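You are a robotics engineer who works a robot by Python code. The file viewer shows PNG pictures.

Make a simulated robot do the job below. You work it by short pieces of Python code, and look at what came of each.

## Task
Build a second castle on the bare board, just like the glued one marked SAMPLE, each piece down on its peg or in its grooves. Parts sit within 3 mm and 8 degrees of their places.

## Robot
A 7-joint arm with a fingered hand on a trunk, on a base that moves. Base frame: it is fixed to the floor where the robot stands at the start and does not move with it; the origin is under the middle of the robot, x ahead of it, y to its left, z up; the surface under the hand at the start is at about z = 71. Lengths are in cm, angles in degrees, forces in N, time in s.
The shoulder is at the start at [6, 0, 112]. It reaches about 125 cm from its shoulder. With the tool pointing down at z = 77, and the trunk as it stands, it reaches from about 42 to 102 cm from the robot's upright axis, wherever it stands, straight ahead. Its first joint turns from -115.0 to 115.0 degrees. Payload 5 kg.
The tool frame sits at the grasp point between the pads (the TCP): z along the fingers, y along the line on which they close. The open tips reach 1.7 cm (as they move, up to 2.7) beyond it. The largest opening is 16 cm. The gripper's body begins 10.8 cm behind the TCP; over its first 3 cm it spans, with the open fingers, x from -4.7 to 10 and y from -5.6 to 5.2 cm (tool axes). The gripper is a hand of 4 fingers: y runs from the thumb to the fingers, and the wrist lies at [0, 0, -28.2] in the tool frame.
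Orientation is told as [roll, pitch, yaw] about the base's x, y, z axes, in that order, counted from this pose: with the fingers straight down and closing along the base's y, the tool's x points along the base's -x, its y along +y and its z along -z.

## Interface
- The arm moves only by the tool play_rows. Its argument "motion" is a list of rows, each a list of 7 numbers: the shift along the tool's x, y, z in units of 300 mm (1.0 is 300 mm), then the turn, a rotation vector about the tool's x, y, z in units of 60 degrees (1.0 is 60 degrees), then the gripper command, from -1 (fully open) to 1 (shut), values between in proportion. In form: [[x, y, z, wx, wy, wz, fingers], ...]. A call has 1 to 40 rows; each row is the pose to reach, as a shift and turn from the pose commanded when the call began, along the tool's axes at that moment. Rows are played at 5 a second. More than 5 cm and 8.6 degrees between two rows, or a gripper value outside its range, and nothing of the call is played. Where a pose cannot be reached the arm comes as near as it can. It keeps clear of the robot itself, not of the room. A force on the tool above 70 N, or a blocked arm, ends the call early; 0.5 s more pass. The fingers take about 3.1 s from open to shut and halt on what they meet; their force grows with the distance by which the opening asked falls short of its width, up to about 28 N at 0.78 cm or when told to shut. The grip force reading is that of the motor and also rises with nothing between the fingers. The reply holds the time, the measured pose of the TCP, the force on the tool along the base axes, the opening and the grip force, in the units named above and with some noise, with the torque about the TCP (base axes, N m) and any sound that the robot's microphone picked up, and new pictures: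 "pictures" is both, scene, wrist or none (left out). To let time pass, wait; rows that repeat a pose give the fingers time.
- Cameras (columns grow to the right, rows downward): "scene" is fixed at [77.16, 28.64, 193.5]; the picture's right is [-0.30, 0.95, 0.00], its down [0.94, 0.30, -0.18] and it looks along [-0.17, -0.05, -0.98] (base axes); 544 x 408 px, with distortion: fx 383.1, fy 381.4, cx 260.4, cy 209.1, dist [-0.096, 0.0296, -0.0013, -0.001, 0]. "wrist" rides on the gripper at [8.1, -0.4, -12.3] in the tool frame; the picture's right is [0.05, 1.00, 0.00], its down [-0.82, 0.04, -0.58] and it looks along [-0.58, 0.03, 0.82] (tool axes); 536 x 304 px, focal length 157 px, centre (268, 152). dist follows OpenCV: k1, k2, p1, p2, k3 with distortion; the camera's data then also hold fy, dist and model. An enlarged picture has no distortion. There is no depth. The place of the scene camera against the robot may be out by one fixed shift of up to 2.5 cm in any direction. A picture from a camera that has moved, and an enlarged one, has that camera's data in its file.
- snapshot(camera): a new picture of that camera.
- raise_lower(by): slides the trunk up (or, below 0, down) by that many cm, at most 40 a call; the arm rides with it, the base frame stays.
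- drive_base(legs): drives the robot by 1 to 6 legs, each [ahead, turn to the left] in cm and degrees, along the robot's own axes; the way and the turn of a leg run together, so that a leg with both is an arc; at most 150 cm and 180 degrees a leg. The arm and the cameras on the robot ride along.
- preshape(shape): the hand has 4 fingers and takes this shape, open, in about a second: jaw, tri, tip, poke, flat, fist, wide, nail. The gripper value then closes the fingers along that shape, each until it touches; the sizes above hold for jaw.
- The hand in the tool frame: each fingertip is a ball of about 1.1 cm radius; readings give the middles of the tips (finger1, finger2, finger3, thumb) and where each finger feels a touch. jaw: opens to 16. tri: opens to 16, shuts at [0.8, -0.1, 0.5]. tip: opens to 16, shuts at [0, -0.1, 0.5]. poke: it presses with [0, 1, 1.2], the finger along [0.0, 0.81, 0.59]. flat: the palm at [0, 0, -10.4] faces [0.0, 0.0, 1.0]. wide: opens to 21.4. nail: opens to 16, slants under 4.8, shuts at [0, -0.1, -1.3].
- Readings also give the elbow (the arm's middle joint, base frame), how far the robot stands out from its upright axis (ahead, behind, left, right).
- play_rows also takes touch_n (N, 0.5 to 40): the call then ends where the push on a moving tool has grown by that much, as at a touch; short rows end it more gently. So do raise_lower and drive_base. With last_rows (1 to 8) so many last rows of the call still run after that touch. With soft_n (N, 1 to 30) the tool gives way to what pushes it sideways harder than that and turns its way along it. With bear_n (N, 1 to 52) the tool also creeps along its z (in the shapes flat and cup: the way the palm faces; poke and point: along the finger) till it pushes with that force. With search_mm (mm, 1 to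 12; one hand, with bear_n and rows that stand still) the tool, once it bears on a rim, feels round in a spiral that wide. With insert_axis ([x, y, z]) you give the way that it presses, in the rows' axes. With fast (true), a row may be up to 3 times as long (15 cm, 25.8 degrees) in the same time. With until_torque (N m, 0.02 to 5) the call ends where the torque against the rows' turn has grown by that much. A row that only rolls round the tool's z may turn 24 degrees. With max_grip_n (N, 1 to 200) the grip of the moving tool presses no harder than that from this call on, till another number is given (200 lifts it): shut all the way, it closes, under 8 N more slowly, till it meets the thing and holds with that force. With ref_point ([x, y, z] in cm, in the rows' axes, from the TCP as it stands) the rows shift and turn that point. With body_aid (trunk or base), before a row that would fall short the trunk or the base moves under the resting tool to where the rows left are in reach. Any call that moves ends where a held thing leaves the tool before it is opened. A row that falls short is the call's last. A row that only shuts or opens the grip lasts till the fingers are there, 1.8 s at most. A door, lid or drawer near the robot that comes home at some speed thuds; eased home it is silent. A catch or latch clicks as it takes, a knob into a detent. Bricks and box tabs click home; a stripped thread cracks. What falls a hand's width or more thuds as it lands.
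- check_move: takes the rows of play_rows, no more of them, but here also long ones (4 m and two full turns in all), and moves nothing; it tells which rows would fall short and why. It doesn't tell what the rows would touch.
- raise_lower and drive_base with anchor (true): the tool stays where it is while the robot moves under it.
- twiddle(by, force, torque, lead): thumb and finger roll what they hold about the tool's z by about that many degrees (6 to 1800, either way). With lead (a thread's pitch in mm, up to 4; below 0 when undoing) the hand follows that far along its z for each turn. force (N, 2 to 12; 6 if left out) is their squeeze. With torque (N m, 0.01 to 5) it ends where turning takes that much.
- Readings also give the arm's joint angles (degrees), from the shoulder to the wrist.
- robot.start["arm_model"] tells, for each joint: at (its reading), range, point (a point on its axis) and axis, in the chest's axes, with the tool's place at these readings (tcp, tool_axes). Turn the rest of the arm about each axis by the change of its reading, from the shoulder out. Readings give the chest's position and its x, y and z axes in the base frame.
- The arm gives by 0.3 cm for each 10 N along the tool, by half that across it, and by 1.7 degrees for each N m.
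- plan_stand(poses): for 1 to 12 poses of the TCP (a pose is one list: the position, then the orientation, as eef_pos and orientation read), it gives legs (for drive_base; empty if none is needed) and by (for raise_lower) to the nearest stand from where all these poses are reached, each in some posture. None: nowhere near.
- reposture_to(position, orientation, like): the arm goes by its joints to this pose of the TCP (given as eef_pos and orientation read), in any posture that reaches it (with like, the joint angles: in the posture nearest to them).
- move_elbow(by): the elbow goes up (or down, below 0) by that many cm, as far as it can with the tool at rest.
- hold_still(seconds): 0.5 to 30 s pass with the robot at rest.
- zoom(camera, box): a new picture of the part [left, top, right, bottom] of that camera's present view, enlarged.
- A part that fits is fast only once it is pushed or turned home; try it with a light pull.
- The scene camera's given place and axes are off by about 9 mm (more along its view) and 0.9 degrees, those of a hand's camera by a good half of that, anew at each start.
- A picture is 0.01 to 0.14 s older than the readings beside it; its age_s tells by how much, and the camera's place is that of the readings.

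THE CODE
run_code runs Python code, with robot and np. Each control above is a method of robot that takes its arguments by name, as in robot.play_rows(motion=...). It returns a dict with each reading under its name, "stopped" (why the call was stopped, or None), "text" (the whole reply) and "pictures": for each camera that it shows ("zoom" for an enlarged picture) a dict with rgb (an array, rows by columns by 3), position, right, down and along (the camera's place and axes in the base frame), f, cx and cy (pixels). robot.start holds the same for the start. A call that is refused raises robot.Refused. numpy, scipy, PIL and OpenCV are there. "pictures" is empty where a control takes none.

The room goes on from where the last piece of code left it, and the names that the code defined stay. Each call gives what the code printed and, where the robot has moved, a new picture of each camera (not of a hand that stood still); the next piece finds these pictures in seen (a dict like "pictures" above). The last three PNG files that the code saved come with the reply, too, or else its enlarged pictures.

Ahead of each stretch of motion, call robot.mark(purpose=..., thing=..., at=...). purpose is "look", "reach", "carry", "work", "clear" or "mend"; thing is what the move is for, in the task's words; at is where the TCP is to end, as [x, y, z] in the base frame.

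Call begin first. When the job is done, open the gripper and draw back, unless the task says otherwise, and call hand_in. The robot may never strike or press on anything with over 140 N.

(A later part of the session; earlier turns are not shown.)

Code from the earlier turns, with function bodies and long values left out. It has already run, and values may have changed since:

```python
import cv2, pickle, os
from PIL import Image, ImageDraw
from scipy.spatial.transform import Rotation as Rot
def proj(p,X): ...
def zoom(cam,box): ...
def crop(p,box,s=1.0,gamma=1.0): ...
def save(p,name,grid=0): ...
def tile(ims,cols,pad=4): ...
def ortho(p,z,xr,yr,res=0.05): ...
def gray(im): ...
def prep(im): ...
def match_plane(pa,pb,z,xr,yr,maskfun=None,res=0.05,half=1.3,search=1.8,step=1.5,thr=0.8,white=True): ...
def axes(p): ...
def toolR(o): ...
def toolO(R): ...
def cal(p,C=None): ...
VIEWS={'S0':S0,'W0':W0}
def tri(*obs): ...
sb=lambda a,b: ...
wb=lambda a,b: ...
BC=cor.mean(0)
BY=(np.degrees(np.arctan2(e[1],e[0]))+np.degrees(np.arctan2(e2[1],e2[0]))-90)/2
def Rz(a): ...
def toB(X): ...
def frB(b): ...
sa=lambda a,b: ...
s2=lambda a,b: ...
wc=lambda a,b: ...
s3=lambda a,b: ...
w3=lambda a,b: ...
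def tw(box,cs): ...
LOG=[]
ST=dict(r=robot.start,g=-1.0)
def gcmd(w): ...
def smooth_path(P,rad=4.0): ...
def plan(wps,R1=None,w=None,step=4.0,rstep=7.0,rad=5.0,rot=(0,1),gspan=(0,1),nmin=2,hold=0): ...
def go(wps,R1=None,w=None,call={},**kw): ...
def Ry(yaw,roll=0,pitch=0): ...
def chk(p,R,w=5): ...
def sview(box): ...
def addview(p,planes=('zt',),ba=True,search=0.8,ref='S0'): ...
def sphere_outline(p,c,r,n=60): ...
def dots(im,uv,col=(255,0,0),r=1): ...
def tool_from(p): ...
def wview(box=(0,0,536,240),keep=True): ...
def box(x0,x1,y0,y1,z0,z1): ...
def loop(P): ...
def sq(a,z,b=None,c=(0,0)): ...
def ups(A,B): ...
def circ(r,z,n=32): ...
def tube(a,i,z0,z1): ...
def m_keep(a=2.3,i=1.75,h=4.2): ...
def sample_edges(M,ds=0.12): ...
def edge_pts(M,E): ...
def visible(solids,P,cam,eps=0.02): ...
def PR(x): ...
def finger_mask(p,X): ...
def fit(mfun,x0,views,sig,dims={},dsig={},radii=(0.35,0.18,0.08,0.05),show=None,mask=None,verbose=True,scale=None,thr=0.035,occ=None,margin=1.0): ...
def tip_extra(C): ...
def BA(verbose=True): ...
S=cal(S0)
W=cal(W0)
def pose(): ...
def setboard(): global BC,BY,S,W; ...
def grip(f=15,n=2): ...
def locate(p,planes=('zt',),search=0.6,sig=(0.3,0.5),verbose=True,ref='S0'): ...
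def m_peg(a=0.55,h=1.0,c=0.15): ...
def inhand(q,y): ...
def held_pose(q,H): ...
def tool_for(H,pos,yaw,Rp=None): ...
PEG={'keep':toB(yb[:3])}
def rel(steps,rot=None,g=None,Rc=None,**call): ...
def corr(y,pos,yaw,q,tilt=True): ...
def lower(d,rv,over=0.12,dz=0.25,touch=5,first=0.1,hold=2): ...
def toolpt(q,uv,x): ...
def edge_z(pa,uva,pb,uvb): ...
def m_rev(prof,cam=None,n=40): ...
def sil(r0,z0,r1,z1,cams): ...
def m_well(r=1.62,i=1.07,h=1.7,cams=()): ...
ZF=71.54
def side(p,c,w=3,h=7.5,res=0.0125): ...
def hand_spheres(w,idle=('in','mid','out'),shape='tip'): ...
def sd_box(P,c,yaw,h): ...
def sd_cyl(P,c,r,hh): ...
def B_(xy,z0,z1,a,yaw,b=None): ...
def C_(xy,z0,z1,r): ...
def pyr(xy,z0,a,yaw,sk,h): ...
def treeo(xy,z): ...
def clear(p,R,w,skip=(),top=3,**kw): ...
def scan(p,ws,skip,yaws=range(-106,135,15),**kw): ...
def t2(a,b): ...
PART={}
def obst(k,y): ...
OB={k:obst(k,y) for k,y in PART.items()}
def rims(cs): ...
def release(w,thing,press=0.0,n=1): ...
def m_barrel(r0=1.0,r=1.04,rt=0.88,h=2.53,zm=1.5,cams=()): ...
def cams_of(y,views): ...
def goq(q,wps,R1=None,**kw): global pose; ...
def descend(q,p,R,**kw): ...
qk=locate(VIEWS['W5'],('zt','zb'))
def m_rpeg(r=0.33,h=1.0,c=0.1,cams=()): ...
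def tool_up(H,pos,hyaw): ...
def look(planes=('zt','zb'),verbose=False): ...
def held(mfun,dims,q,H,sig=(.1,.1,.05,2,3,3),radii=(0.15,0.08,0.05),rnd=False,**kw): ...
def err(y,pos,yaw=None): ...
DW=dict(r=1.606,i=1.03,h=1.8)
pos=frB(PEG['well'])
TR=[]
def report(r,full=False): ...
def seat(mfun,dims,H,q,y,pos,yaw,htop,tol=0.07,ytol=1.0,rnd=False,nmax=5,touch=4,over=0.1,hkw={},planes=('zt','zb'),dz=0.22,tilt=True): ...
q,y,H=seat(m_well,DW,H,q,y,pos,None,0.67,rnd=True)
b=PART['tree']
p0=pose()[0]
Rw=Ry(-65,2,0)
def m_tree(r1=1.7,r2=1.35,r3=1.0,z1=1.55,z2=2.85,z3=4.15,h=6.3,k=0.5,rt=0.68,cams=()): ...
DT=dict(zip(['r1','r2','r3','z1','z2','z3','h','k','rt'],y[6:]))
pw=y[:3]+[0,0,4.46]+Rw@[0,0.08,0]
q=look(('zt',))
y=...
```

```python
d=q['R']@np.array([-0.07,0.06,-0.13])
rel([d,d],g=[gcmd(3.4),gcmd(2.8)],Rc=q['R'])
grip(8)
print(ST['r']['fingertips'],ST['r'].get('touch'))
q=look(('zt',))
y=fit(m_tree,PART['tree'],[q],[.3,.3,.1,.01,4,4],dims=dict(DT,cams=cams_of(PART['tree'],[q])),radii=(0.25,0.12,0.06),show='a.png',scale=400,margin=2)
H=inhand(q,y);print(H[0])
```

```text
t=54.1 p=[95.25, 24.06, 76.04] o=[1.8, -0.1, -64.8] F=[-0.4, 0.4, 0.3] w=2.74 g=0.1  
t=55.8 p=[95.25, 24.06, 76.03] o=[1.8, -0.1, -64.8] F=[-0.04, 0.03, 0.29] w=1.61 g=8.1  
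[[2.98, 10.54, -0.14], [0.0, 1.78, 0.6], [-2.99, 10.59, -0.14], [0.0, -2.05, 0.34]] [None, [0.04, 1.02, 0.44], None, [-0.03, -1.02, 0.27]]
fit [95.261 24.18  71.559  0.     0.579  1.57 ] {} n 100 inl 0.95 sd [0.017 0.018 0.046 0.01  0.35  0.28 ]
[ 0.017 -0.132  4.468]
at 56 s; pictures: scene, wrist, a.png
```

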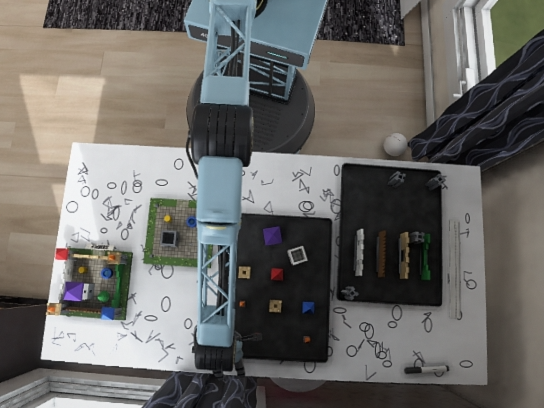

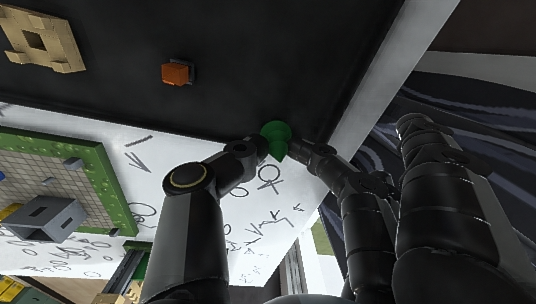

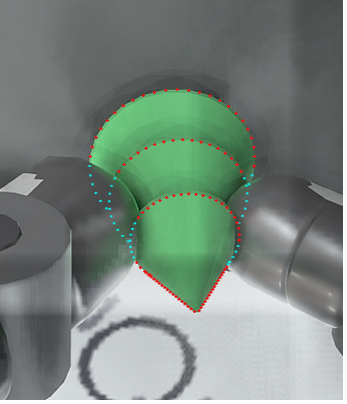

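```python
pos=frB(PEG['tree'])
tgt,Rt=tool_up(H,pos+[0,0,1.7],-70)
print(clear(tgt-[0,0,1.7],Rt,3.6,('tree','treepeg')))
robot.mark(purpose='carry',thing='green tree',at=(tgt-[0,0,1.7]).tolist())
p0=q['tcp']
goq(q,[(p0[0],p0[1],81.5),(tgt[0],tgt[1],81.5),tgt],Rt,rot=(0.15,0.85),rad=3)
q=look();y=held(m_tree,DT,q,H,rnd=True,show='c.png',scale=400,margin=2);e=err(y,pos);print(inhand(q,y)[0]-H[0])
def sv(c,half=34):
    u,v=proj(S,c);un=(u-S['cx'])/S['f'];vn=(v-S['cy'])/S['f'];r2=un*un+vn*vn;k=1-0.096*r2+0.0296*r2*r2
    u,v=260.4+383.1*un*k,209.1+381.4*vn*k
    p=zoom('scene',[u-45,v-34,u+45,v+34]);p['kind']='scene';return cal(p)
s=sv(pos+[0,0,3]);save(crop(s,[100,30,450,380],1.5,0.7),'b.png')
```

```text
[(1.8, 'well'), (2.51, 'keep'), (3.09, 'wellpeg')]
t=58.8 p=[72.47, 4.88, 78.39] o=[3.1, -0.9, -69.9] F=[-0.4, -0.4, -0.1] w=1.6 g=8.4  
fit [72.5    4.767 73.814 -5.124  0.355 -0.333] {} n 98 inl 0.94 sd [0.014 0.016 0.033 0.01  0.284 0.234]
   err(board axes) [0.047 0.011 1.58 ]  tilt [ 0.35 -0.33]
[-0.012  0.04  -0.028]
at 59 s; pictures: scene, wrist, c.png, b.png
```

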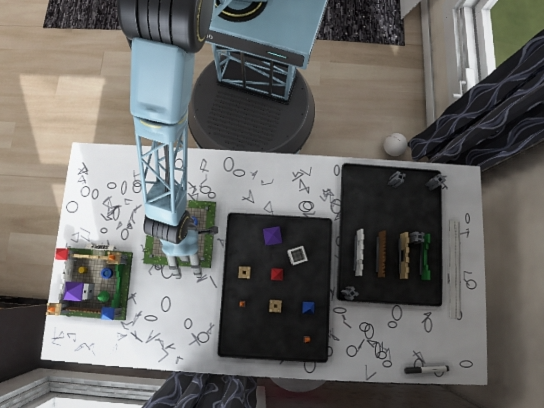

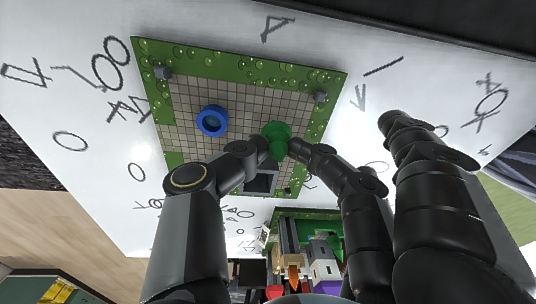

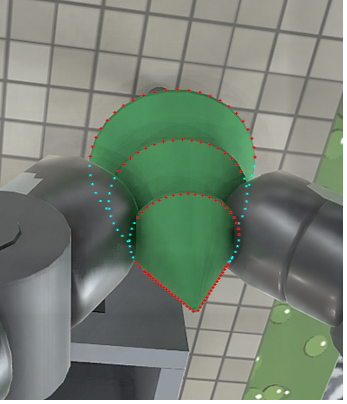

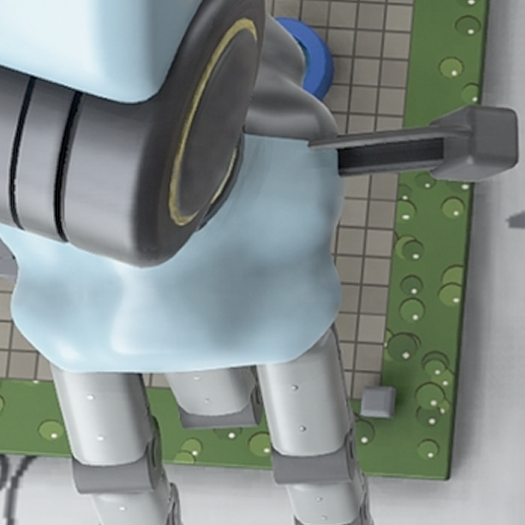

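```python
H=inhand(q,y)
q,y,H=seat(m_tree,DT,H,q,y,pos,None,1.0,rnd=True,touch=3)
y=held(m_tree,DT,q,H,rnd=True,show='c.png',scale=300,margin=1.5)
```

```text
t=61.1 p=[72.26, 4.7, 76.65] o=[3.2, -1.0, -69.8] F=[0.6, 0.4, 0.3] w=1.57 g=7.7  
   err(board axes) [-0.016 -0.003 -0.061]  tilt [ 0.08 -1.37]
fit [72.446  4.74  72.179 -5.12   0.079 -1.447] {} n 97 inl 0.95 sd [0.016 0.015 0.034 0.01  0.278 0.242]
at 61 s; pictures: scene, wrist, c.png
```

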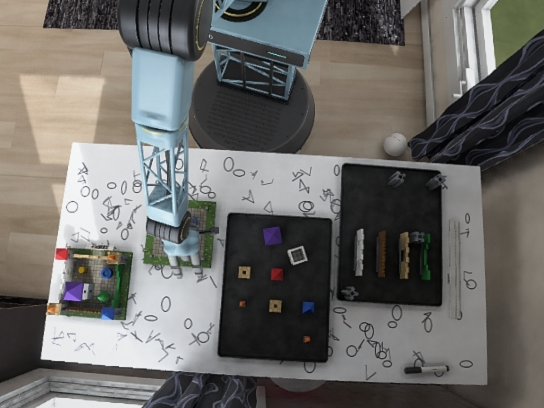

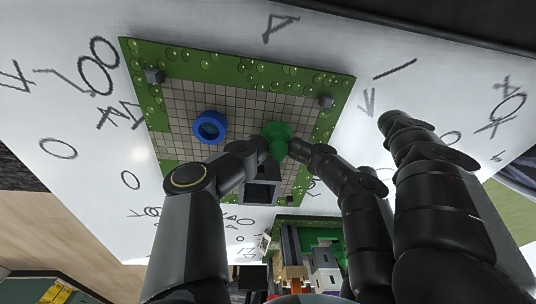

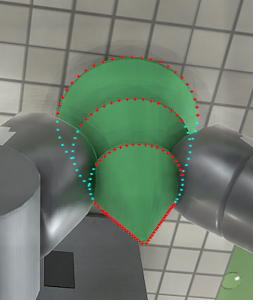

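```python
OB['tree']=treeo(pos[:2],pos[2])
def tower_outline(a,g,d,z):
    P=[]
    for k in range(4):
        R=Rz(90*k);P+=[R@np.array(p) for p in[(a,-a,z),(a,-g,z),(d,-g,z),(d,g,z),(a,g,z)]]
    return P
def m_tower(a=1.4,g=0.45,d=0.9,i=0.55,h=7.05):
    So=tube(d,i,0,h)+[box(sx*g,sx*a,sy*g,sy*a,0,h) for sx in(-1,1) for sy in(-1,1)]
    A=tower_outline(a,g,d,0);B=tower_outline(a,g,d,h)
    return dict(solids=So,edges=loop(A)+loop(B)+loop(sq(i,h))+[e for k,e in enumerate(ups(A,B)) if k%5 in(0,1,4)])
DTo=dict(a=1.4,g=0.45,d=0.9,i=0.55,h=7.05)
y=fit(m_tower,PART['T4'],[S,W],[.1,.1,.01,2,.01,.01],dims=DTo,dsig=dict(a=.05,g=.05,d=.05,i=.05,h=.1),radii=(0.15,0.08,0.05),show='a.png',scale=400,margin=0.5)
DTo=dict(zip(['a','g','d','i','h'],y[6:]));PART['T4']=y[:4].copy()
for k in('T1','T2','T3'):
    y=fit(m_tower,PART[k],[S],[.1,.1,.01,2,.01,.01],dims=DTo,radii=(0.15,0.08,0.05));PART[k]=y[:4].copy()
for k in('T1','T2','T3','T4'):
    OB[k]=obst(k,PART[k]);print(k,end=': ');scan(PART[k][:3]+[0,0,6.8],(2.5,4.6),(k,),yaws=np.round(PART[k][3]+np.array([-180,-90,0,90]),1))
OB0=dict(OB)
for k in('FR','FL','BL','BR'): OB['tw'+k]=obst('T',np.r_[frB(PEG[k]),BY])
for k in('FR','FL','BL','BR'):
    print(k,end=': ');scan(frB(PEG[k]+[0,0,6.8]),(2.5,4.2),('tw'+k,),yaws=[-166,-76,14,104])
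print(ST['r']['joint angles'])
```

```text
fit [ 72.321  55.239  71.548 -36.496   0.002  -0.001] {'a': 1.406, 'g': 0.436, 'd': 0.905, 'i': 0.535, 'h': 6.983} n 705 inl 0.79 sd [0.003 0.003 0.008 0.078 0.01  0.01 ]
fit [33.635 60.529 71.537 -5.494  0.004 -0.002] {} n 630 inl 0.79 sd [0.005 0.004 0.01  0.11  0.01  0.01 ]
fit [ 30.617  72.885  71.539 -34.362   0.003  -0.   ] {} n 632 inl 0.80 sd [0.005 0.005 0.01  0.087 0.01  0.01 ]
fit [50.154 70.669 71.539 10.482 -0.001  0.001] {} n 578 inl 0.79 sd [0.003 0.005 0.01  0.093 0.01  0.01 ]
T1: -185.5 (4.35, 'rim2'); -95.5 (4.26, 'rim2'); -5.5 (-1.01, 'T2'); 84.5 (4.28, 'rim2'); 
T2: -214.4 (3.59, 'T1'); -124.4 (2.52, 'T1'); -34.4 (4.16, 'rim2'); 55.6 (4.14, 'rim2'); 
T3: -169.5 (-0.22, 'wtan'); -79.5 (-0.15, 'wtan'); 10.5 (-0.22, 'wtan'); 100.5 (1.43, 'wtan'); 
T4: -216.5 (3.69, 'white'); -126.5 (1.38, 'blue'); -36.5 (4.15, 'rim2'); 53.5 (1.08, 'wwhite'); 
FR: -166 (3.74, 'barrel'); -76 (1.07, 'keep'); 14 (1.8, 'twFL'); 104 (3.73, 'barrel'); 
FL: -166 (1.79, 'twFR'); -76 (-0.06, 'tree'); 14 (4.22, 'pegFL'); 104 (4.1, 'well'); 
BL: -166 (1.08, 'keep'); -76 (2.12, 'tree'); 14 (2.44, 'tree'); 104 (1.79, 'twFL'); 
BR: -166 (-2.23, 'sample'); -76 (2.63, 'sample'); 14 (0.35, 'tree'); 104 (1.58, 'keep'); 
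[-6.5, 46.7, -3.2, 105.2, 5.4, 25.0, -20.5]
at 61 s; pictures: a.png
```

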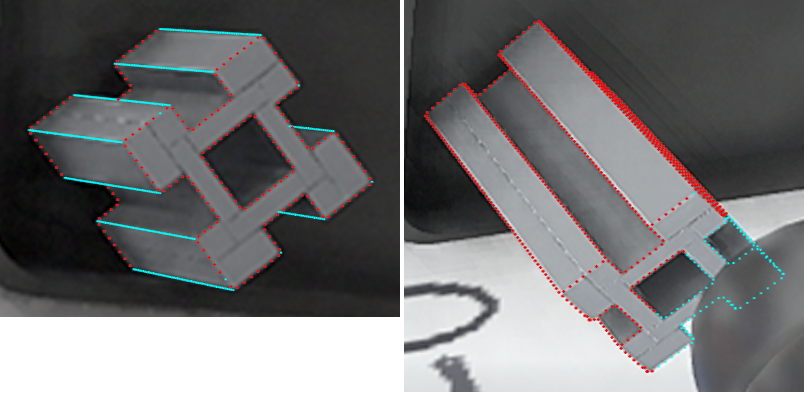

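```python
OB=OB0
DTo=dict(a=1.405,g=0.436,d=0.905,i=0.535,h=7.0)
def raw(): return cal(wview((150,20,420,215),keep=False))
def look(planes=('zt','zb'),verbose=False):
    global LASTV
    LASTV=wview(keep=False);return locate(LASTV,planes,verbose=verbose)
release(3.9,'green tree')
b=PART['T4'];p0=pose()[0];Rw=Ry(b[3])
robot.mark(purpose='reach',thing='tower',at=[b[0],b[1],ZF+6.75])
go([(p0[0],p0[1],83),(b[0],b[1],84),(b[0],b[1],81.3)],Rw,w=4.6,rot=(0.12,0.9),gspan=(0.2,0.6),rad=3.5)
q=raw()
y=fit(m_tower,b,[q],[.2,.2,.1,1,.1,.1],dims=DTo,radii=(0.25,0.12,0.06),show='a.png',scale=350,margin=1);print(y[:4]-b)
```

```text
t=62.8 p=[72.24, 4.7, 76.63] o=[3.1, -0.9, -69.9] F=[0.31, 0.15, 0.42] w=3.85 g=0.0  
t=66.9 p=[72.65, 55.19, 81.14] o=[0.0, 0.0, -36.7] F=[-0.3, 0.0, -0.1] w=4.54 g=0.0  
fit [ 72.377  55.063  71.524 -36.556   0.019  -0.049] {} n 472 inl 0.96 sd [0.009 0.006 0.022 0.128 0.047 0.066]
[ 0.056 -0.177 -0.025 -0.06 ]
at 67 s; pictures: scene, wrist, a.png
```

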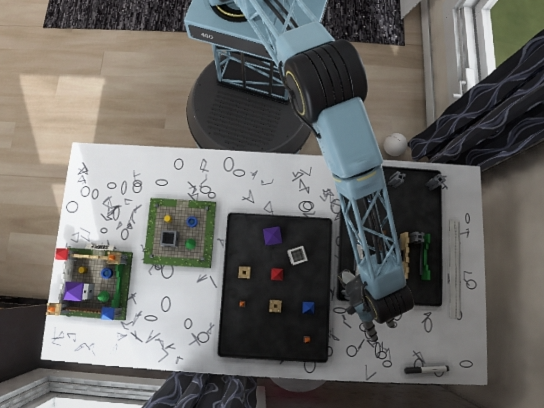

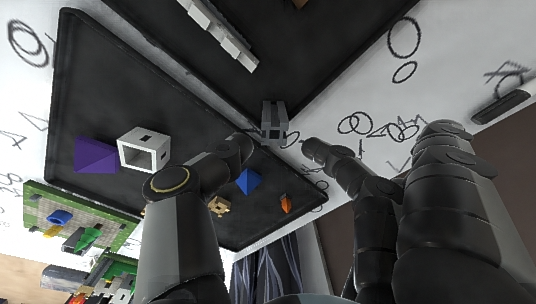

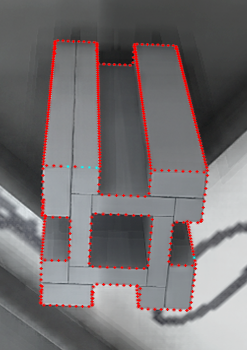

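```python
def pick(q,y,mfun,dims,hgrip,Rw,f=12,yoff=0.1,xoff=0.0,scale=350,sig=(.3,.3,.1,3,4,4),hkw={}):
    pw=y[:3]+[0,0,hgrip]+Rw@[xoff,yoff,0]
    descend(q,pw,Rw);grip(f)
    q=raw();y=fit(mfun,y[:6],[q],sig,dims=dims,radii=(0.3,0.15,0.08,0.05),show='a.png',scale=scale,margin=1.5,**hkw)
    H=inhand(q,y);print('in hand',H[0],'tool at upright',toolO(H[1].T),ST['r'].get('touch'))
    return q,y,H
q,y,H=pick(q,y,m_tower,DTo,6.7,Ry(y[3]))
```

```text
t=67.7 p=[72.7, 55.23, 78.09] o=[-0.2, 0.0, -36.8] F=[-0.2, -0.1, -0.5] w=4.54 g=0.0  
t=69.6 p=[72.71, 55.24, 78.08] o=[-0.1, 0.0, -36.8] F=[-0.02, -0.01, -0.05] w=2.37 g=10.6  
fit [ 72.3    54.964  71.48  -36.963  -1.28   -0.445] {} n 529 inl 0.94 sd [0.007 0.005 0.018 0.099 0.04  0.087]
in hand [ 0.026 -0.16   6.599] tool at upright [1.151 0.442 0.352] [None, [-0.23, 1.32, 0.59], None, [-0.24, -1.53, 0.39]]
at 70 s; pictures: scene, wrist, a.png
```

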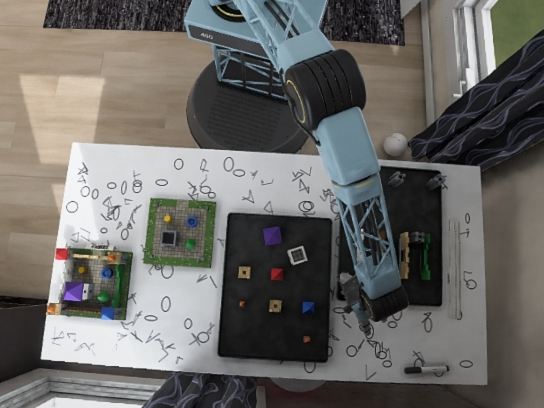

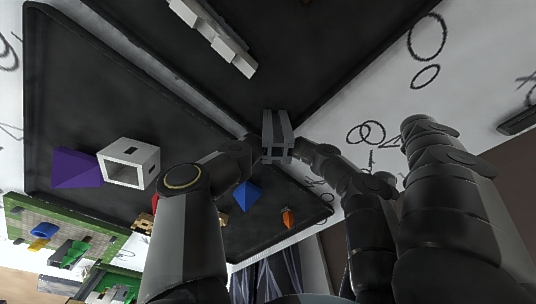

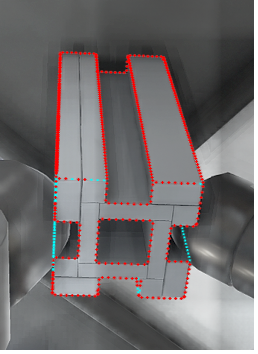

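```python
def carry(q,H,pos,yaw,h,zc,thing,via=[],**kw):
    tgt,Rt=tool_for(H,pos+[0,0,h],yaw)
    robot.mark(purpose='carry',thing=thing,at=(tgt-[0,0,h]).tolist())
    p0=q['tcp'];kw=dict(dict(rot=(0.15,0.85),rad=3.5),**kw)
    goq(q,[(p0[0],p0[1],zc)]+via+[(tgt[0],tgt[1],max(zc-1,tgt[2]+1.5)),tgt],Rt,**kw)
pos=frB(PEG['BR']*[1,1,0]);yaw=BY-90
carry(q,H,pos,yaw,1.9,86,'tower')
q=look(verbose=True);y=held(m_tower,DTo,q,H,show='c.png',scale=400,margin=2);e=err(y,pos,yaw);print(inhand(q,y)[0]-H[0]);H=inhand(q,y)
```

```text
t=74.3 p=[79.84, -5.82, 80.83] o=[1.0, 0.3, -75.4] F=[0.1, -0.8, -0.4] w=2.32 g=7.5  
locate [ 0.163 -0.104  0.036 -0.094  0.035  0.005] sd [0.004 0.003 0.003 0.012 0.014 0.009] n [15, 89] med 0.008
fit [ 79.818  -5.983  74.195 -76.457   0.369  -1.054] {} n 553 inl 0.89 sd [0.004 0.008 0.018 0.102 0.04  0.086]
   err(board axes) [ 0.149 -0.157  1.963] yaw -0.47 tilt [ 0.37 -1.05]
[-0.107  0.022  0.004]
at 74 s; pictures: scene, wrist, c.png
```

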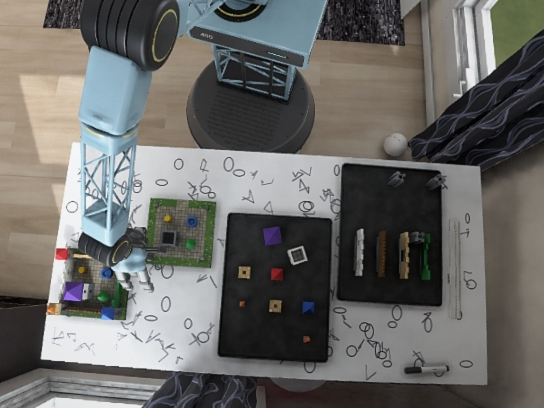

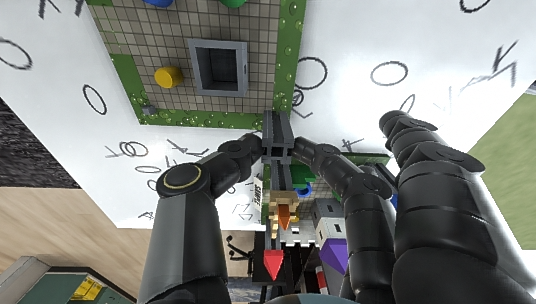

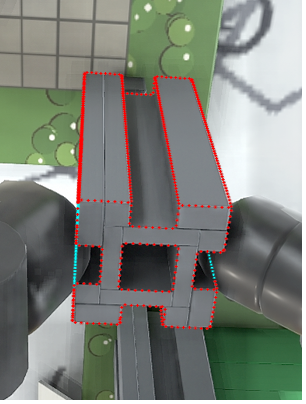

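```python
print([(k,v['tcp'].round(1).tolist(),round(toolO(v['R'])[2])) for k,v in VIEWS.items() if 'tcp' in v and np.hypot(*(v['tcp']-BC)[:2])<12])
def near_view(yaw):
    ks=[k for k,v in VIEWS.items() if 'tcp' in v and np.hypot(*(v['tcp']-BC)[:2])<12 and abs(toolO(v['R'])[2]-yaw)<1.2];return locate(VIEWS[ks[0]],('zt','zb'),verbose=False)
qa,qb,qc=near_view(16),near_view(-70),near_view(59)
ims=[]
for k,vs in dict(FR=[qk,qa,qc],FL=[qk,qa,qb],BL=[qb],BR=[]).items():
    yy=fit(m_peg,[*frB(PEG[k]*[1,1,0]),BY-0.15],[S,W]+vs if k!='BL' else [S]+vs,[.1,.1,.005,.1,.01,.01],dims=dict(a=.5,h=1.2,c=0.15),dsig=dict(a=.02,h=.05,c=.02),radii=(0.08,0.05,0.035),show='t.png',scale=200,margin=0.4)
    print(k,toB(yy[:3]),PEG[k]);PEG[k+'2']=toB(yy[:3])*[1,1,0];ims.append(np.array(Image.open('t.png')))
os.remove('t.png');save(tile(ims,1),'b.png')
```

```text
[('W5', [72.6, -1.7, 76.9], 14), ('W6', [72.8, -1.8, 75.7], 15), ('W7', [72.8, -1.8, 75.7], 15), ('W10', [67.0, -4.4, 75.7], 59), ('W11', [66.9, -4.7, 75.5], 59), ('W12', [66.8, -4.5, 75.2], 59), ('W13', [67.0, -4.5, 75.0], 59), ('W14', [66.9, -4.5, 74.3], 59), ('W17', [65.4, 3.0, 75.4], 16), ('W18', [65.6, 2.9, 75.0], 16), ('W19', [65.4, 3.0, 74.9], 16), ('W20', [65.6, 3.0, 74.2], 16), ('W24', [72.3, 4.7, 78.3], -70), ('W25', [72.1, 4.8, 76.7], -70)]
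fit [64.06  -9.723 72.232 13.876  0.     0.   ] {'a': 0.503, 'h': 1.181, 'c': 0.146} n 388 inl 0.84 sd [0.002 0.003 0.004 0.093 0.01  0.01 ]
FR [-8.042 -8.046  0.   ] [-8.037 -8.032  0.004]
fit [60.194  5.843 72.232 13.852  0.     0.   ] {'a': 0.502, 'h': 1.181, 'c': 0.144} n 422 inl 0.83 sd [0.002 0.003 0.004 0.092 0.01  0.01 ]
FL [-8.024  7.993  0.001] [-8.023  7.999  0.002]
fit [75.773  9.706 72.232 13.847 -0.    -0.   ] {'a': 0.502, 'h': 1.157, 'c': 0.152} n 142 inl 0.85 sd [0.006 0.004 0.005 0.098 0.01  0.01 ]
BL [ 8.027  7.97  -0.   ] [8.035 7.945 0.   ]
fit [79.626 -5.858 72.232 13.862 -0.     0.   ] {'a': 0.505, 'h': 1.191, 'c': 0.148} n 65 inl 0.65 sd [0.007 0.011 0.005 0.099 0.01  0.01 ]
BR [ 7.997 -8.063 -0.   ] [ 8.004 -8.074  0.   ]
at 74 s; pictures: b.png
```

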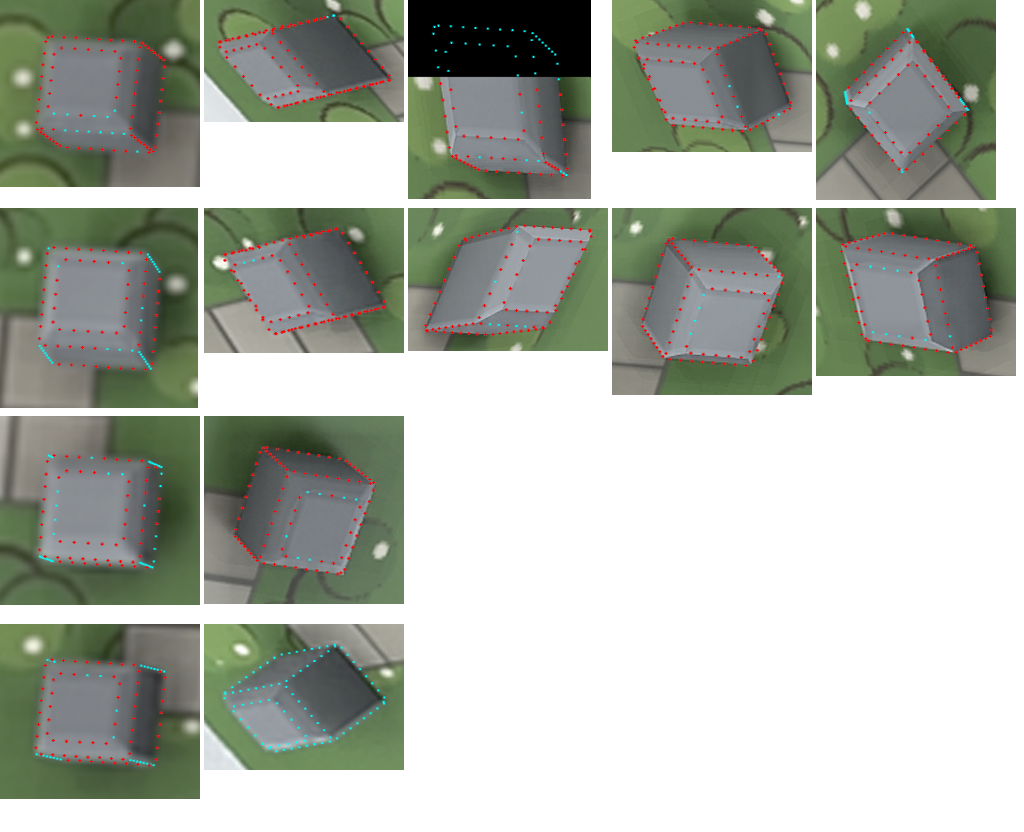

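```python
YB=BY-0.08
for k,(a,b) in dict(FR=(-1,-1),FL=(-1,1),BL=(1,1),BR=(1,-1)).items(): PEG[k]=Rz(-0.08)@np.array([8.02*a,8.02*b,0])+[-0.01,-0.036,0]
pos=frB(PEG['BR']);yaw=YB-90
q,y,H=seat(m_tower,DTo,H,q,y,pos,yaw,1.2,tol=0.09,ytol=0.8,touch=3)
y=held(m_tower,DTo,q,H,show='c.png',scale=300,margin=1.5)
```

```text
t=75.1 p=[79.69, -5.89, 80.06] o=[0.7, 1.5, -75.4] F=[-0.3, 0.3, 0.1] w=2.31 g=7.1  
   err(board axes) [-0.04   0.033  1.285] yaw 0.29 tilt [-0.49  0.06]
t=76.9 p=[79.82, -5.89, 78.91] o=[0.7, 1.5, -75.4] F=[-0.5, -0.2, 2.0] w=2.28 g=7.7  
   err(board axes) [ 0.029 -0.013  0.006] yaw 0.22 tilt [-0.63 -0.08]
fit [ 79.659  -5.866  72.239 -75.858  -0.628  -0.085] {} n 548 inl 0.93 sd [0.004 0.008 0.017 0.091 0.038 0.084]
at 77 s; pictures: scene, wrist, c.png
```

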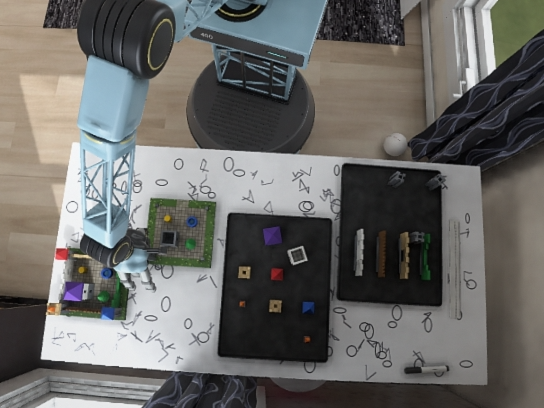

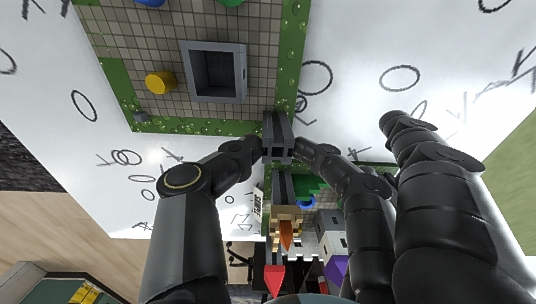

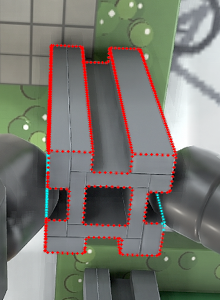

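```python
def hover(name,thing,Rw,w,hgrip,hhov,zc,via=[],**kw):
    b=PART[name];p0=pose()[0]
    robot.mark(purpose='reach',thing=thing,at=[b[0],b[1],b[2]+hgrip])
    kw=dict(dict(rot=(0.12,0.9),gspan=(0.2,0.6),rad=3.5),**kw)
    go([(p0[0],p0[1],zc)]+via+[(b[0],b[1],max(zc-1,b[2]+hhov+2)),(b[0],b[1],b[2]+hhov)],Rw,w=w,**kw)
release(4.3,'tower');OB['twBR']=obst('T',np.r_[pos,YB]);del OB['T4']
b=PART['T2'];hover('T2','tower',Ry(b[3]),4.6,6.7,9.7,85)
q=raw();y=fit(m_tower,b,[q],[.2,.2,.1,1,.1,.1],dims=DTo,radii=(0.3,0.15,0.06),show='b.png',scale=250,margin=1);print(y[:4]-b)
s=sv(pos+[0,0,4]);yy=fit(m_tower,np.r_[pos,YB],[s],[.1,.1,.01,2,1,1],dims=DTo,radii=(0.15,0.08,0.05),show='c.png',scale=250);err(yy,pos,YB);
```

```text
t=78.6 p=[79.84, -5.76, 78.84] o=[0.7, 1.5, -75.4] F=[-0.24, -0.06, 0.85] w=4.22 g=0.1  
t=84.7 p=[30.49, 72.7, 81.22] o=[-0.2, 0.1, -34.3] F=[0.6, -0.3, 0.2] w=4.45 g=0.1  
fit [ 30.603  72.815  71.613 -34.238   0.054   0.025] {} n 630 inl 0.96 sd [0.008 0.005 0.02  0.085 0.036 0.063]
[-0.014 -0.071  0.074  0.124]
fit [79.669 -5.882 72.231 14.359 -0.047 -0.169] {} n 279 inl 0.69 sd [0.009 0.011 0.01  0.165 0.091 0.083]
   err(board axes) [ 0.034 -0.031 -0.001] yaw 0.43 tilt [-0.05 -0.17]
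at 85 s; pictures: scene, wrist, b.png, c.png
```

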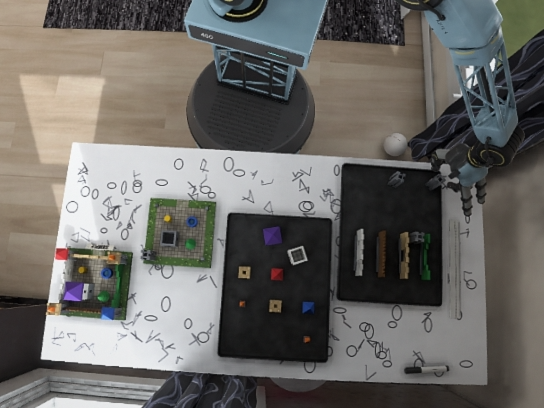

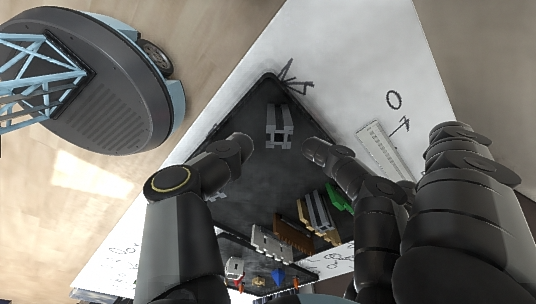

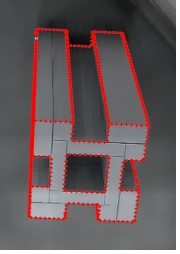

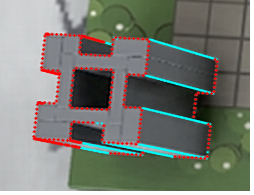

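```python
print(ST['r']['elbow'],ST['r']['joint angles'])
q,y,H=pick(q,y,m_tower,DTo,6.7,Ry(y[3]),scale=250)
assert abs(H[0][2]-6.7)<0.4 and 2.1<ST['r']['width']<2.7
del OB['T2']
pos=frB(PEG['BL']);yaw=YB
carry(q,H,pos,yaw,1.9,87,'tower',rad=2.5)
q=look();y=held(m_tower,DTo,q,H,radii=(0.25,0.12,0.05),show='c.png',scale=300,margin=2);e=err(y,pos,yaw);print(inhand(q,y)[0]-H[0]);H=inhand(q,y)
```

```text
[19.84, 39.26, 139.51] [-70.6, 51.4, 1.1, 84.9, -0.9, 43.9, 16.2]
t=86.0 p=[31.02, 72.87, 78.3] o=[-0.2, 0.2, -34.3] F=[0.3, 0.0, -0.7] w=4.45 g=0.1  
t=87.9 p=[31.02, 72.88, 78.31] o=[-0.2, 0.2, -34.3] F=[-0.07, 0.13, 0.07] w=2.18 g=11.9  
fit [ 30.781  72.673  71.629 -34.585  -0.911  -0.435] {} n 481 inl 0.95 sd [0.008 0.005 0.017 0.124 0.046 0.082]
in hand [-0.066 -0.149  6.774] tool at upright [0.754 0.474 0.294] [None, [-0.11, 1.36, 0.52], None, [-0.14, -1.45, 0.44]]
t=93.6 p=[75.71, 9.83, 80.79] o=[0.9, 0.0, 13.9] F=[-0.7, -0.2, -0.1] w=2.24 g=4.7  
fit [75.763  9.608 74.053 13.476 -0.172 -0.242] {} n 544 inl 0.95 sd [0.008 0.004 0.017 0.086 0.037 0.081]
   err(board axes) [-0.029 -0.096  1.821] yaw -0.45 tilt [-0.17 -0.24]
[-0.039 -0.021  0.048]
at 94 s; pictures: scene, wrist, a.png, c.png
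```

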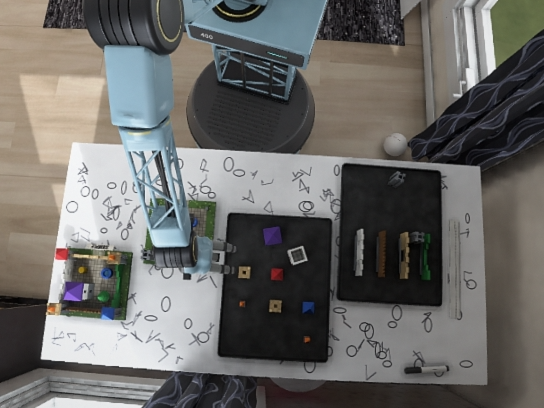

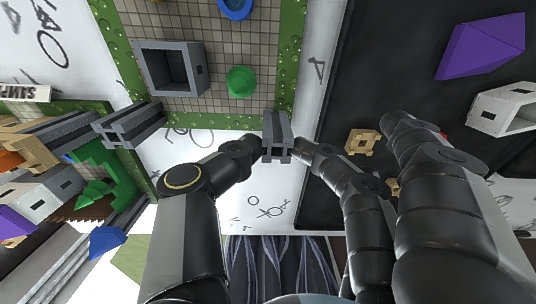

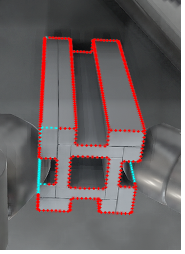

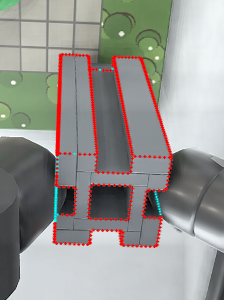

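```python
q,y,H=seat(m_tower,DTo,H,q,y,pos,yaw,1.2,tol=0.09,ytol=0.8,touch=3)
y=held(m_tower,DTo,q,H,show='c.png',scale=250,margin=1.5,verbose=False)
```

```text
t=94.4 p=[75.97, 9.83, 80.3] o=[0.9, 0.7, 14.6] F=[1.0, 0.1, -0.4] w=2.26 g=5.5  
   err(board axes) [ 0.133 -0.04   1.2  ] yaw 0.39 tilt [-0.3   0.26]
t=95.0 p=[75.76, 9.83, 80.24] o=[1.4, 0.2, 14.2] F=[-0.9, 0.5, -0.8] w=2.26 g=5.9  
   err(board axes) [0.012 0.065 1.215] yaw -0.15 tilt [ 0.22 -0.19]
t=96.8 p=[75.65, 9.92, 79.11] o=[1.4, 0.2, 14.2] F=[0.3, -0.8, 1.2] w=2.27 g=5.6  
   err(board axes) [-0.004  0.035 -0.024] yaw -0.11 tilt [-0.02 -0.22]
at 97 s; pictures: scene, wrist, c.png
```

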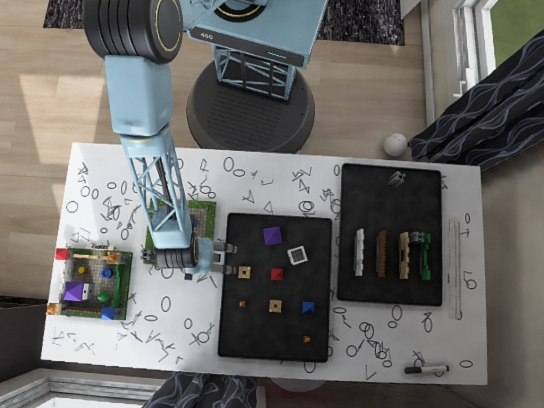

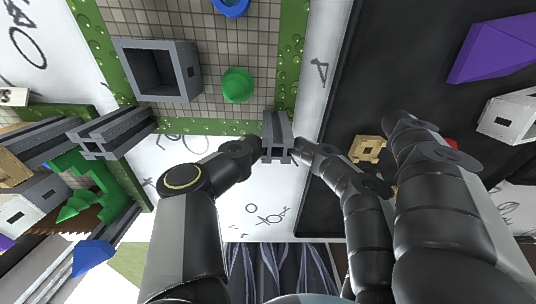

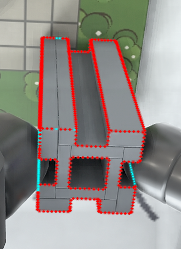

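```python
release(4.3,'tower');OB['twBL']=obst('T',np.r_[pos,YB])
b=PART['T1'];print(clear(b[:3]+[0,0,6.7],Ry(b[3]),4.6,('T1',)))
hover('T1','tower',Ry(b[3]),4.6,6.7,9.7,84.5)
q=raw();y=fit(m_tower,b,[q],[.2,.2,.1,1,.1,.1],dims=DTo,radii=(0.3,0.15,0.06));print(y[:4]-b)
assert np.linalg.norm(y[:3]-b[:3])<0.4
q,y,H=pick(q,y,m_tower,DTo,6.7,Ry(y[3]),scale=250)
assert abs(H[0][2]-6.7)<0.4 and 2.1<ST['r']['width']<2.7
del OB['T1']
pos=frB(PEG['FR']);yaw=YB
carry(q,H,pos,yaw,1.9,86,'tower',via=[(57,-2,86)],rad=3)
q=look();y=held(m_tower,DTo,q,H,radii=(0.25,0.12,0.05),show='c.png',scale=300,margin=2);e=err(y,pos,yaw);print(inhand(q,y)[0]-H[0]);H=inhand(q,y)
for t in TR: print(t[0].round(2),(t[1]-t[0]).round(2),(t[3]-t[2]).round(1))
```

```text
t=98.3 p=[75.62, 9.93, 79.07] o=[1.4, 0.2, 14.2] F=[0.11, 0.06, 0.5] w=4.35 g=0.1  
[(4.99, 'rim2'), (9.63, 'wgreen'), (9.69, 'T3')]
t=103.0 p=[33.72, 60.68, 81.42] o=[-0.1, 0.1, -5.3] F=[0.0, 0.7, 0.0] w=4.5 g=0.1  
fit [33.683 60.376 71.571 -5.081  0.022  0.055] {} n 470 inl 0.97 sd [0.009 0.005 0.022 0.122 0.048 0.066]
[ 0.048 -0.153  0.034  0.413]
t=104.1 p=[33.78, 60.52, 78.27] o=[-0.1, 0.1, -5.3] F=[0.2, 0.0, -0.3] w=4.5 g=0.1  
t=106.0 p=[33.78, 60.52, 78.28] o=[-0.1, 0.1, -5.3] F=[-0.14, 0.04, 0.03] w=2.28 g=12.1  
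fit [33.723 60.323 71.606 -5.089 -1.311 -0.122] {} n 545 inl 0.97 sd [0.008 0.003 0.016 0.086 0.037 0.082]
in hand [-0.054 -0.109  6.653] tool at upright [ 1.275  0.132 -0.136] [None, [-0.04, 1.43, 0.63], None, [-0.11, -1.41, 0.34]]
t=111.5 p=[64.2, -9.85, 80.76] o=[1.3, 0.2, 13.4] F=[-0.4, 0.5, -0.7] w=2.14 g=5.5  
fit [64.084 -9.765 73.995 12.927  0.664 -0.654] {} n 399 inl 0.89 sd [0.018 0.006 0.029 0.123 0.055 0.238]
   err(board axes) [ 0.013 -0.048  1.763] yaw -1.00 tilt [ 0.66 -0.65]
[-0.038  0.062  0.042]
[ 0.12  0.16 -0.33] [ 0.12 -0.    0.05] [-0.2  0.6  0.  -0.8  0.   0.8  0.1]
[-0.12  0.   -0.09] [-0.01  0.   -0.05] [ 0.7  0.2  0.6  0.1  0.2 -0.1 -0.4]
[ 0.01 -0.   -0.82] [ 0.06 -0.05  0.08] [-0.2  0.7 -0.4  0.  -0.3 -1.2  0.2]
[-0.03 -0.01 -1.68] [-0.11  0.    0.02] [ 0.2  1.5  0.2  0.   0.1 -1.5 -0.1]
[-0.12  0.01 -0.53] [-0.03  0.03 -0.11] [ 0.9  0.7  0.8 -0.4  0.5  0.5 -0.8]
[ 0.03 -0.01 -1.38] [0.06 0.03 0.1 ] [ 0.1  1.1  0.2 -0.3  0.  -0.8  0. ]
[ 0.04  0.09 -0.43] [ 0.16  0.04 -0.19] [-0.1  0.9  0.1 -0.9 -0.3  0.6 -0.5]
[-0.16 -0.04  0.03] [-0.02  0.04 -0.01] [ 0.5 -0.3  0.3  0.7  0.3 -0.9  0. ]
[ 0.   -0.04 -1.32] [-0.03  0.03  0.05] [-0.2  1.1 -0.3 -0.1 -0.3 -0.9  0.3]
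at 111 s; pictures: scene, wrist, a.png, c.png
```

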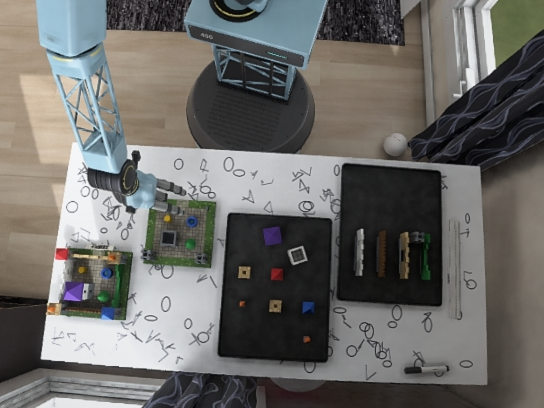

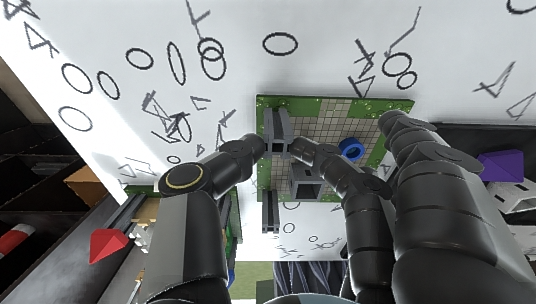

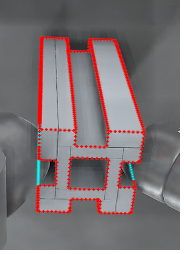

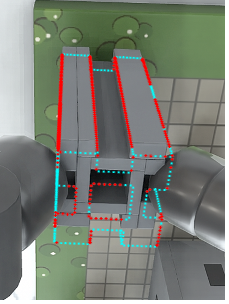

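```python
import io,contextlib
def refit(mfun,dims,q,y0,dzs=(0,-0.25,-0.5,-0.75),dps=(0,),show='c.png',**kw):
    best=None
    for dz in dzs:
        for dp in dps:
            ys=y0.copy();ys[2]+=dz
            if dp:
                piv=q['tcp']+q['R']@[0,0,0.5];dR=Rot.from_rotvec(q['R'][:,1]*np.radians(dp)).as_matrix();e=Rot.from_matrix(dR@PR(ys[:6])).as_euler('xyz',degrees=True);ys=np.r_[piv+dR@(ys[:3]-piv),e[2],e[0],e[1]]
            b=io.StringIO()
            with contextlib.redirect_stdout(b): yy=fit(mfun,ys,[q],(.3,.3,.3,3,4,4),dims=dims,radii=(0.25,0.12,0.06),**kw)
            s=b.getvalue();sc=int(s.split(' n ')[1].split()[0])*float(s.split('inl ')[1].split()[0])
            if best is None or sc>best[0]: best=(sc,yy)
    return fit(mfun,best[1],[q],(.3,.3,.3,3,4,4),dims=dims,radii=(0.08,0.05),show=show,scale=400,margin=1.5,**kw)
y=refit(m_tower,DTo,q,y,dps=(0,-3,3));err(y,pos,yaw);H=inhand(q,y);print(H[0],ST['r']['fingertips'],ST['r'].get('touch'))
```

```text
fit [64.064 -9.764 73.172 13.178  0.48   0.077] {} n 515 inl 0.96 sd [0.008 0.004 0.02  0.088 0.039 0.08 ]
   err(board axes) [-0.007 -0.042  0.941] yaw -0.75 tilt [0.48 0.08]
[-0.073 -0.061  7.517] [[3.07, 9.4, 0.52], [-0.01, 2.14, 0.6], [-3.04, 9.6, 0.39], [0.02, -2.36, 0.42]] [None, [0.07, 1.46, 0.58], None, [0.03, -1.37, 0.6]]
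at 111 s; pictures: c.png
```

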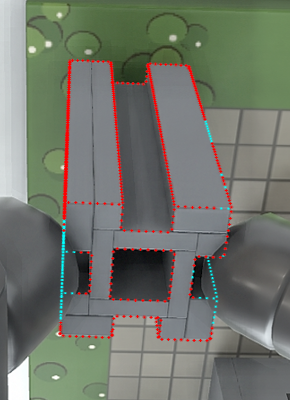

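```python
d=(pos-y[:3])*[0.6,0.6,1]
lower(d,[0,0,0.45],over=0.1,touch=3,first=0.15,dz=0.22,hold=1)
q=look();y=refit(m_tower,DTo,q,held_pose(q,H),dzs=(0,0.2));err(y,pos,yaw);print(inhand(q,y)[0])
```

```text
t=113.5 p=[64.15, -9.74, 79.64] o=[1.3, 0.0, 14.2] F=[0.4, 0.2, 0.0] w=2.34 g=6.5 STOP stopped in row 7: the force on the tool changed by as much as was aske 
fit [64.061 -9.766 72.243 14.134  0.115  0.128] {} n 522 inl 0.94 sd [0.009 0.004 0.021 0.093 0.04  0.083]
   err(board axes) [-0.01  -0.043  0.011] yaw 0.20 tilt [0.11 0.13]
[-0.047 -0.098  7.421]
at 113 s; pictures: scene, wrist, c.png
```

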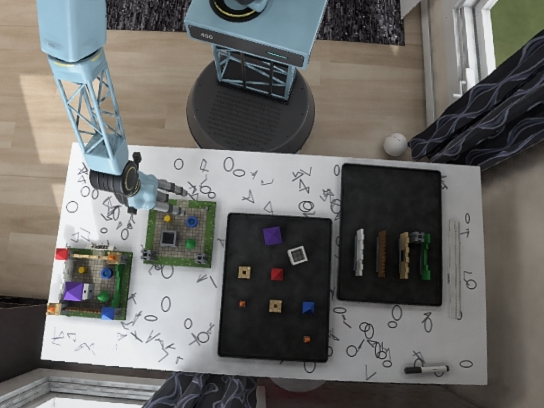

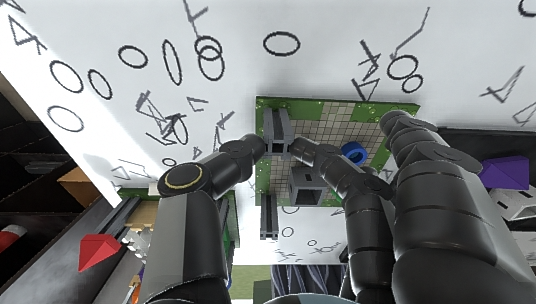

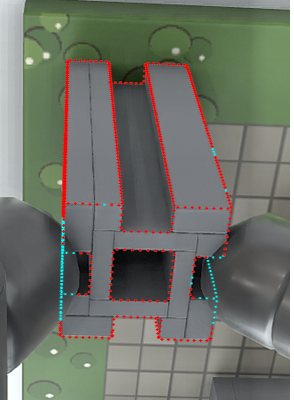

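```python
release(4.3,'tower');OB['twFR']=obst('T',np.r_[pos,YB])
b=PART['T3'];Rw=Ry(b[3]+90);print(clear(b[:3]+[0,0,6.0],Rw,4.6,('T3',)),clear(frB(PEG['FL']+[0,0,6.0]),Ry(104),4.3,()))
hover('T3','tower',Rw,4.6,6.0,9.7,85.5,rad=3)
q=raw();b=b+[0,0,0,90];y=fit(m_tower,b,[q],[.2,.2,.1,1,.1,.1],dims=DTo,radii=(0.3,0.15,0.06),show='a.png',scale=300);print(y[:4]-b,ST['r']['joint angles'])
```

```text
t=115.2 p=[64.16, -9.75, 79.62] o=[1.3, 0.0, 14.2] F=[-0.02, -0.03, 0.36] w=4.22 g=0.0  
[(1.24, 'wtan'), (2.84, 'wgreen'), (3.5, 'rails')] [(3.42, 'well'), (3.9, 'pegFL'), (4.74, 'wellpeg')]
t=121.0 p=[50.34, 70.86, 81.28] o=[0.0, 0.1, 100.6] F=[-0.6, 0.1, -0.8] w=4.52 g=0.1  
fit [ 49.951  70.629  71.495 100.242  -0.008  -0.003] {} n 601 inl 0.94 sd [0.004 0.01  0.02  0.085 0.037 0.074]
[-0.203 -0.04  -0.044 -0.239] [-39.8, 63.0, 34.3, 70.2, -36.6, 57.3, -111.7]
at 121 s; pictures: scene, wrist, a.png
```

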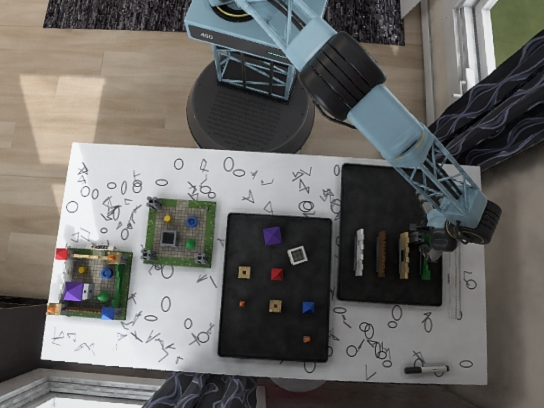

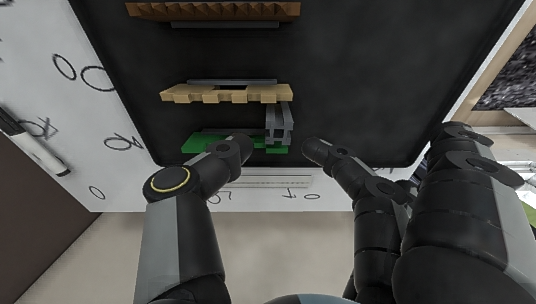

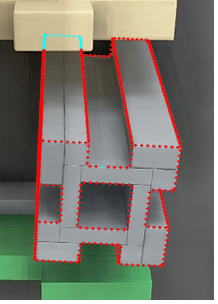

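```python
qwalls=look(('zt',),True)
q,y,H=pick(q,y,m_tower,DTo,6.05,Ry(y[3]),f=20,scale=250)
assert abs(H[0][2]-6.05)<0.4 and 1.9<ST['r']['width']<2.7
del OB['T3']
pos=frB(PEG['FL']);yaw=YB
carry(q,H,pos,yaw,2.1,86.5,'tower',rad=2.5,step=3.6)
q=look();y=refit(m_tower,DTo,q,held_pose(q,H),dzs=(0,-0.4,-0.8));e=err(y,pos,yaw);print(inhand(q,y)[0]-H[0]);H=inhand(q,y)
```

```text
locate [ 0.205  0.025 -0.103  0.029 -0.208  0.121] sd [0.028 0.024 0.012 0.049 0.045 0.044] n [18] med 0.015
t=122.2 p=[50.03, 70.36, 77.52] o=[0.0, 0.0, 100.0] F=[0.0, 0.3, -0.1] w=4.52 g=0.1  
t=124.1 p=[50.0, 70.65, 77.53] o=[0.0, 0.0, 100.0] F=[-0.01, 0.07, 0.02] w=2.27 g=9.0  
fit [49.972 70.653 71.651 97.273 -1.394  0.335] {} n 456 inl 0.87 sd [0.005 0.012 0.015 0.107 0.049 0.122]
in hand [ 0.048 -0.15   5.927] tool at upright [ 1.379 -0.531  2.793] [None, [0.07, 1.34, 0.67], None, [0.12, -1.51, 0.3]]
t=129.5 p=[60.45, 5.6, 80.4] o=[1.0, -0.4, 16.8] F=[0.4, -0.6, -1.3] w=2.12 g=8.6  
fit [60.376  5.413 74.474 14.092 -0.452  0.501] {} n 544 inl 0.91 sd [0.008 0.004 0.016 0.099 0.043 0.081]
   err(board axes) [ 0.066 -0.463  2.242] yaw 0.16 tilt [-0.45  0.5 ]
[ 0.058 -0.02   0.033]
at 130 s; pictures: scene, wrist, a.png, c.png
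```

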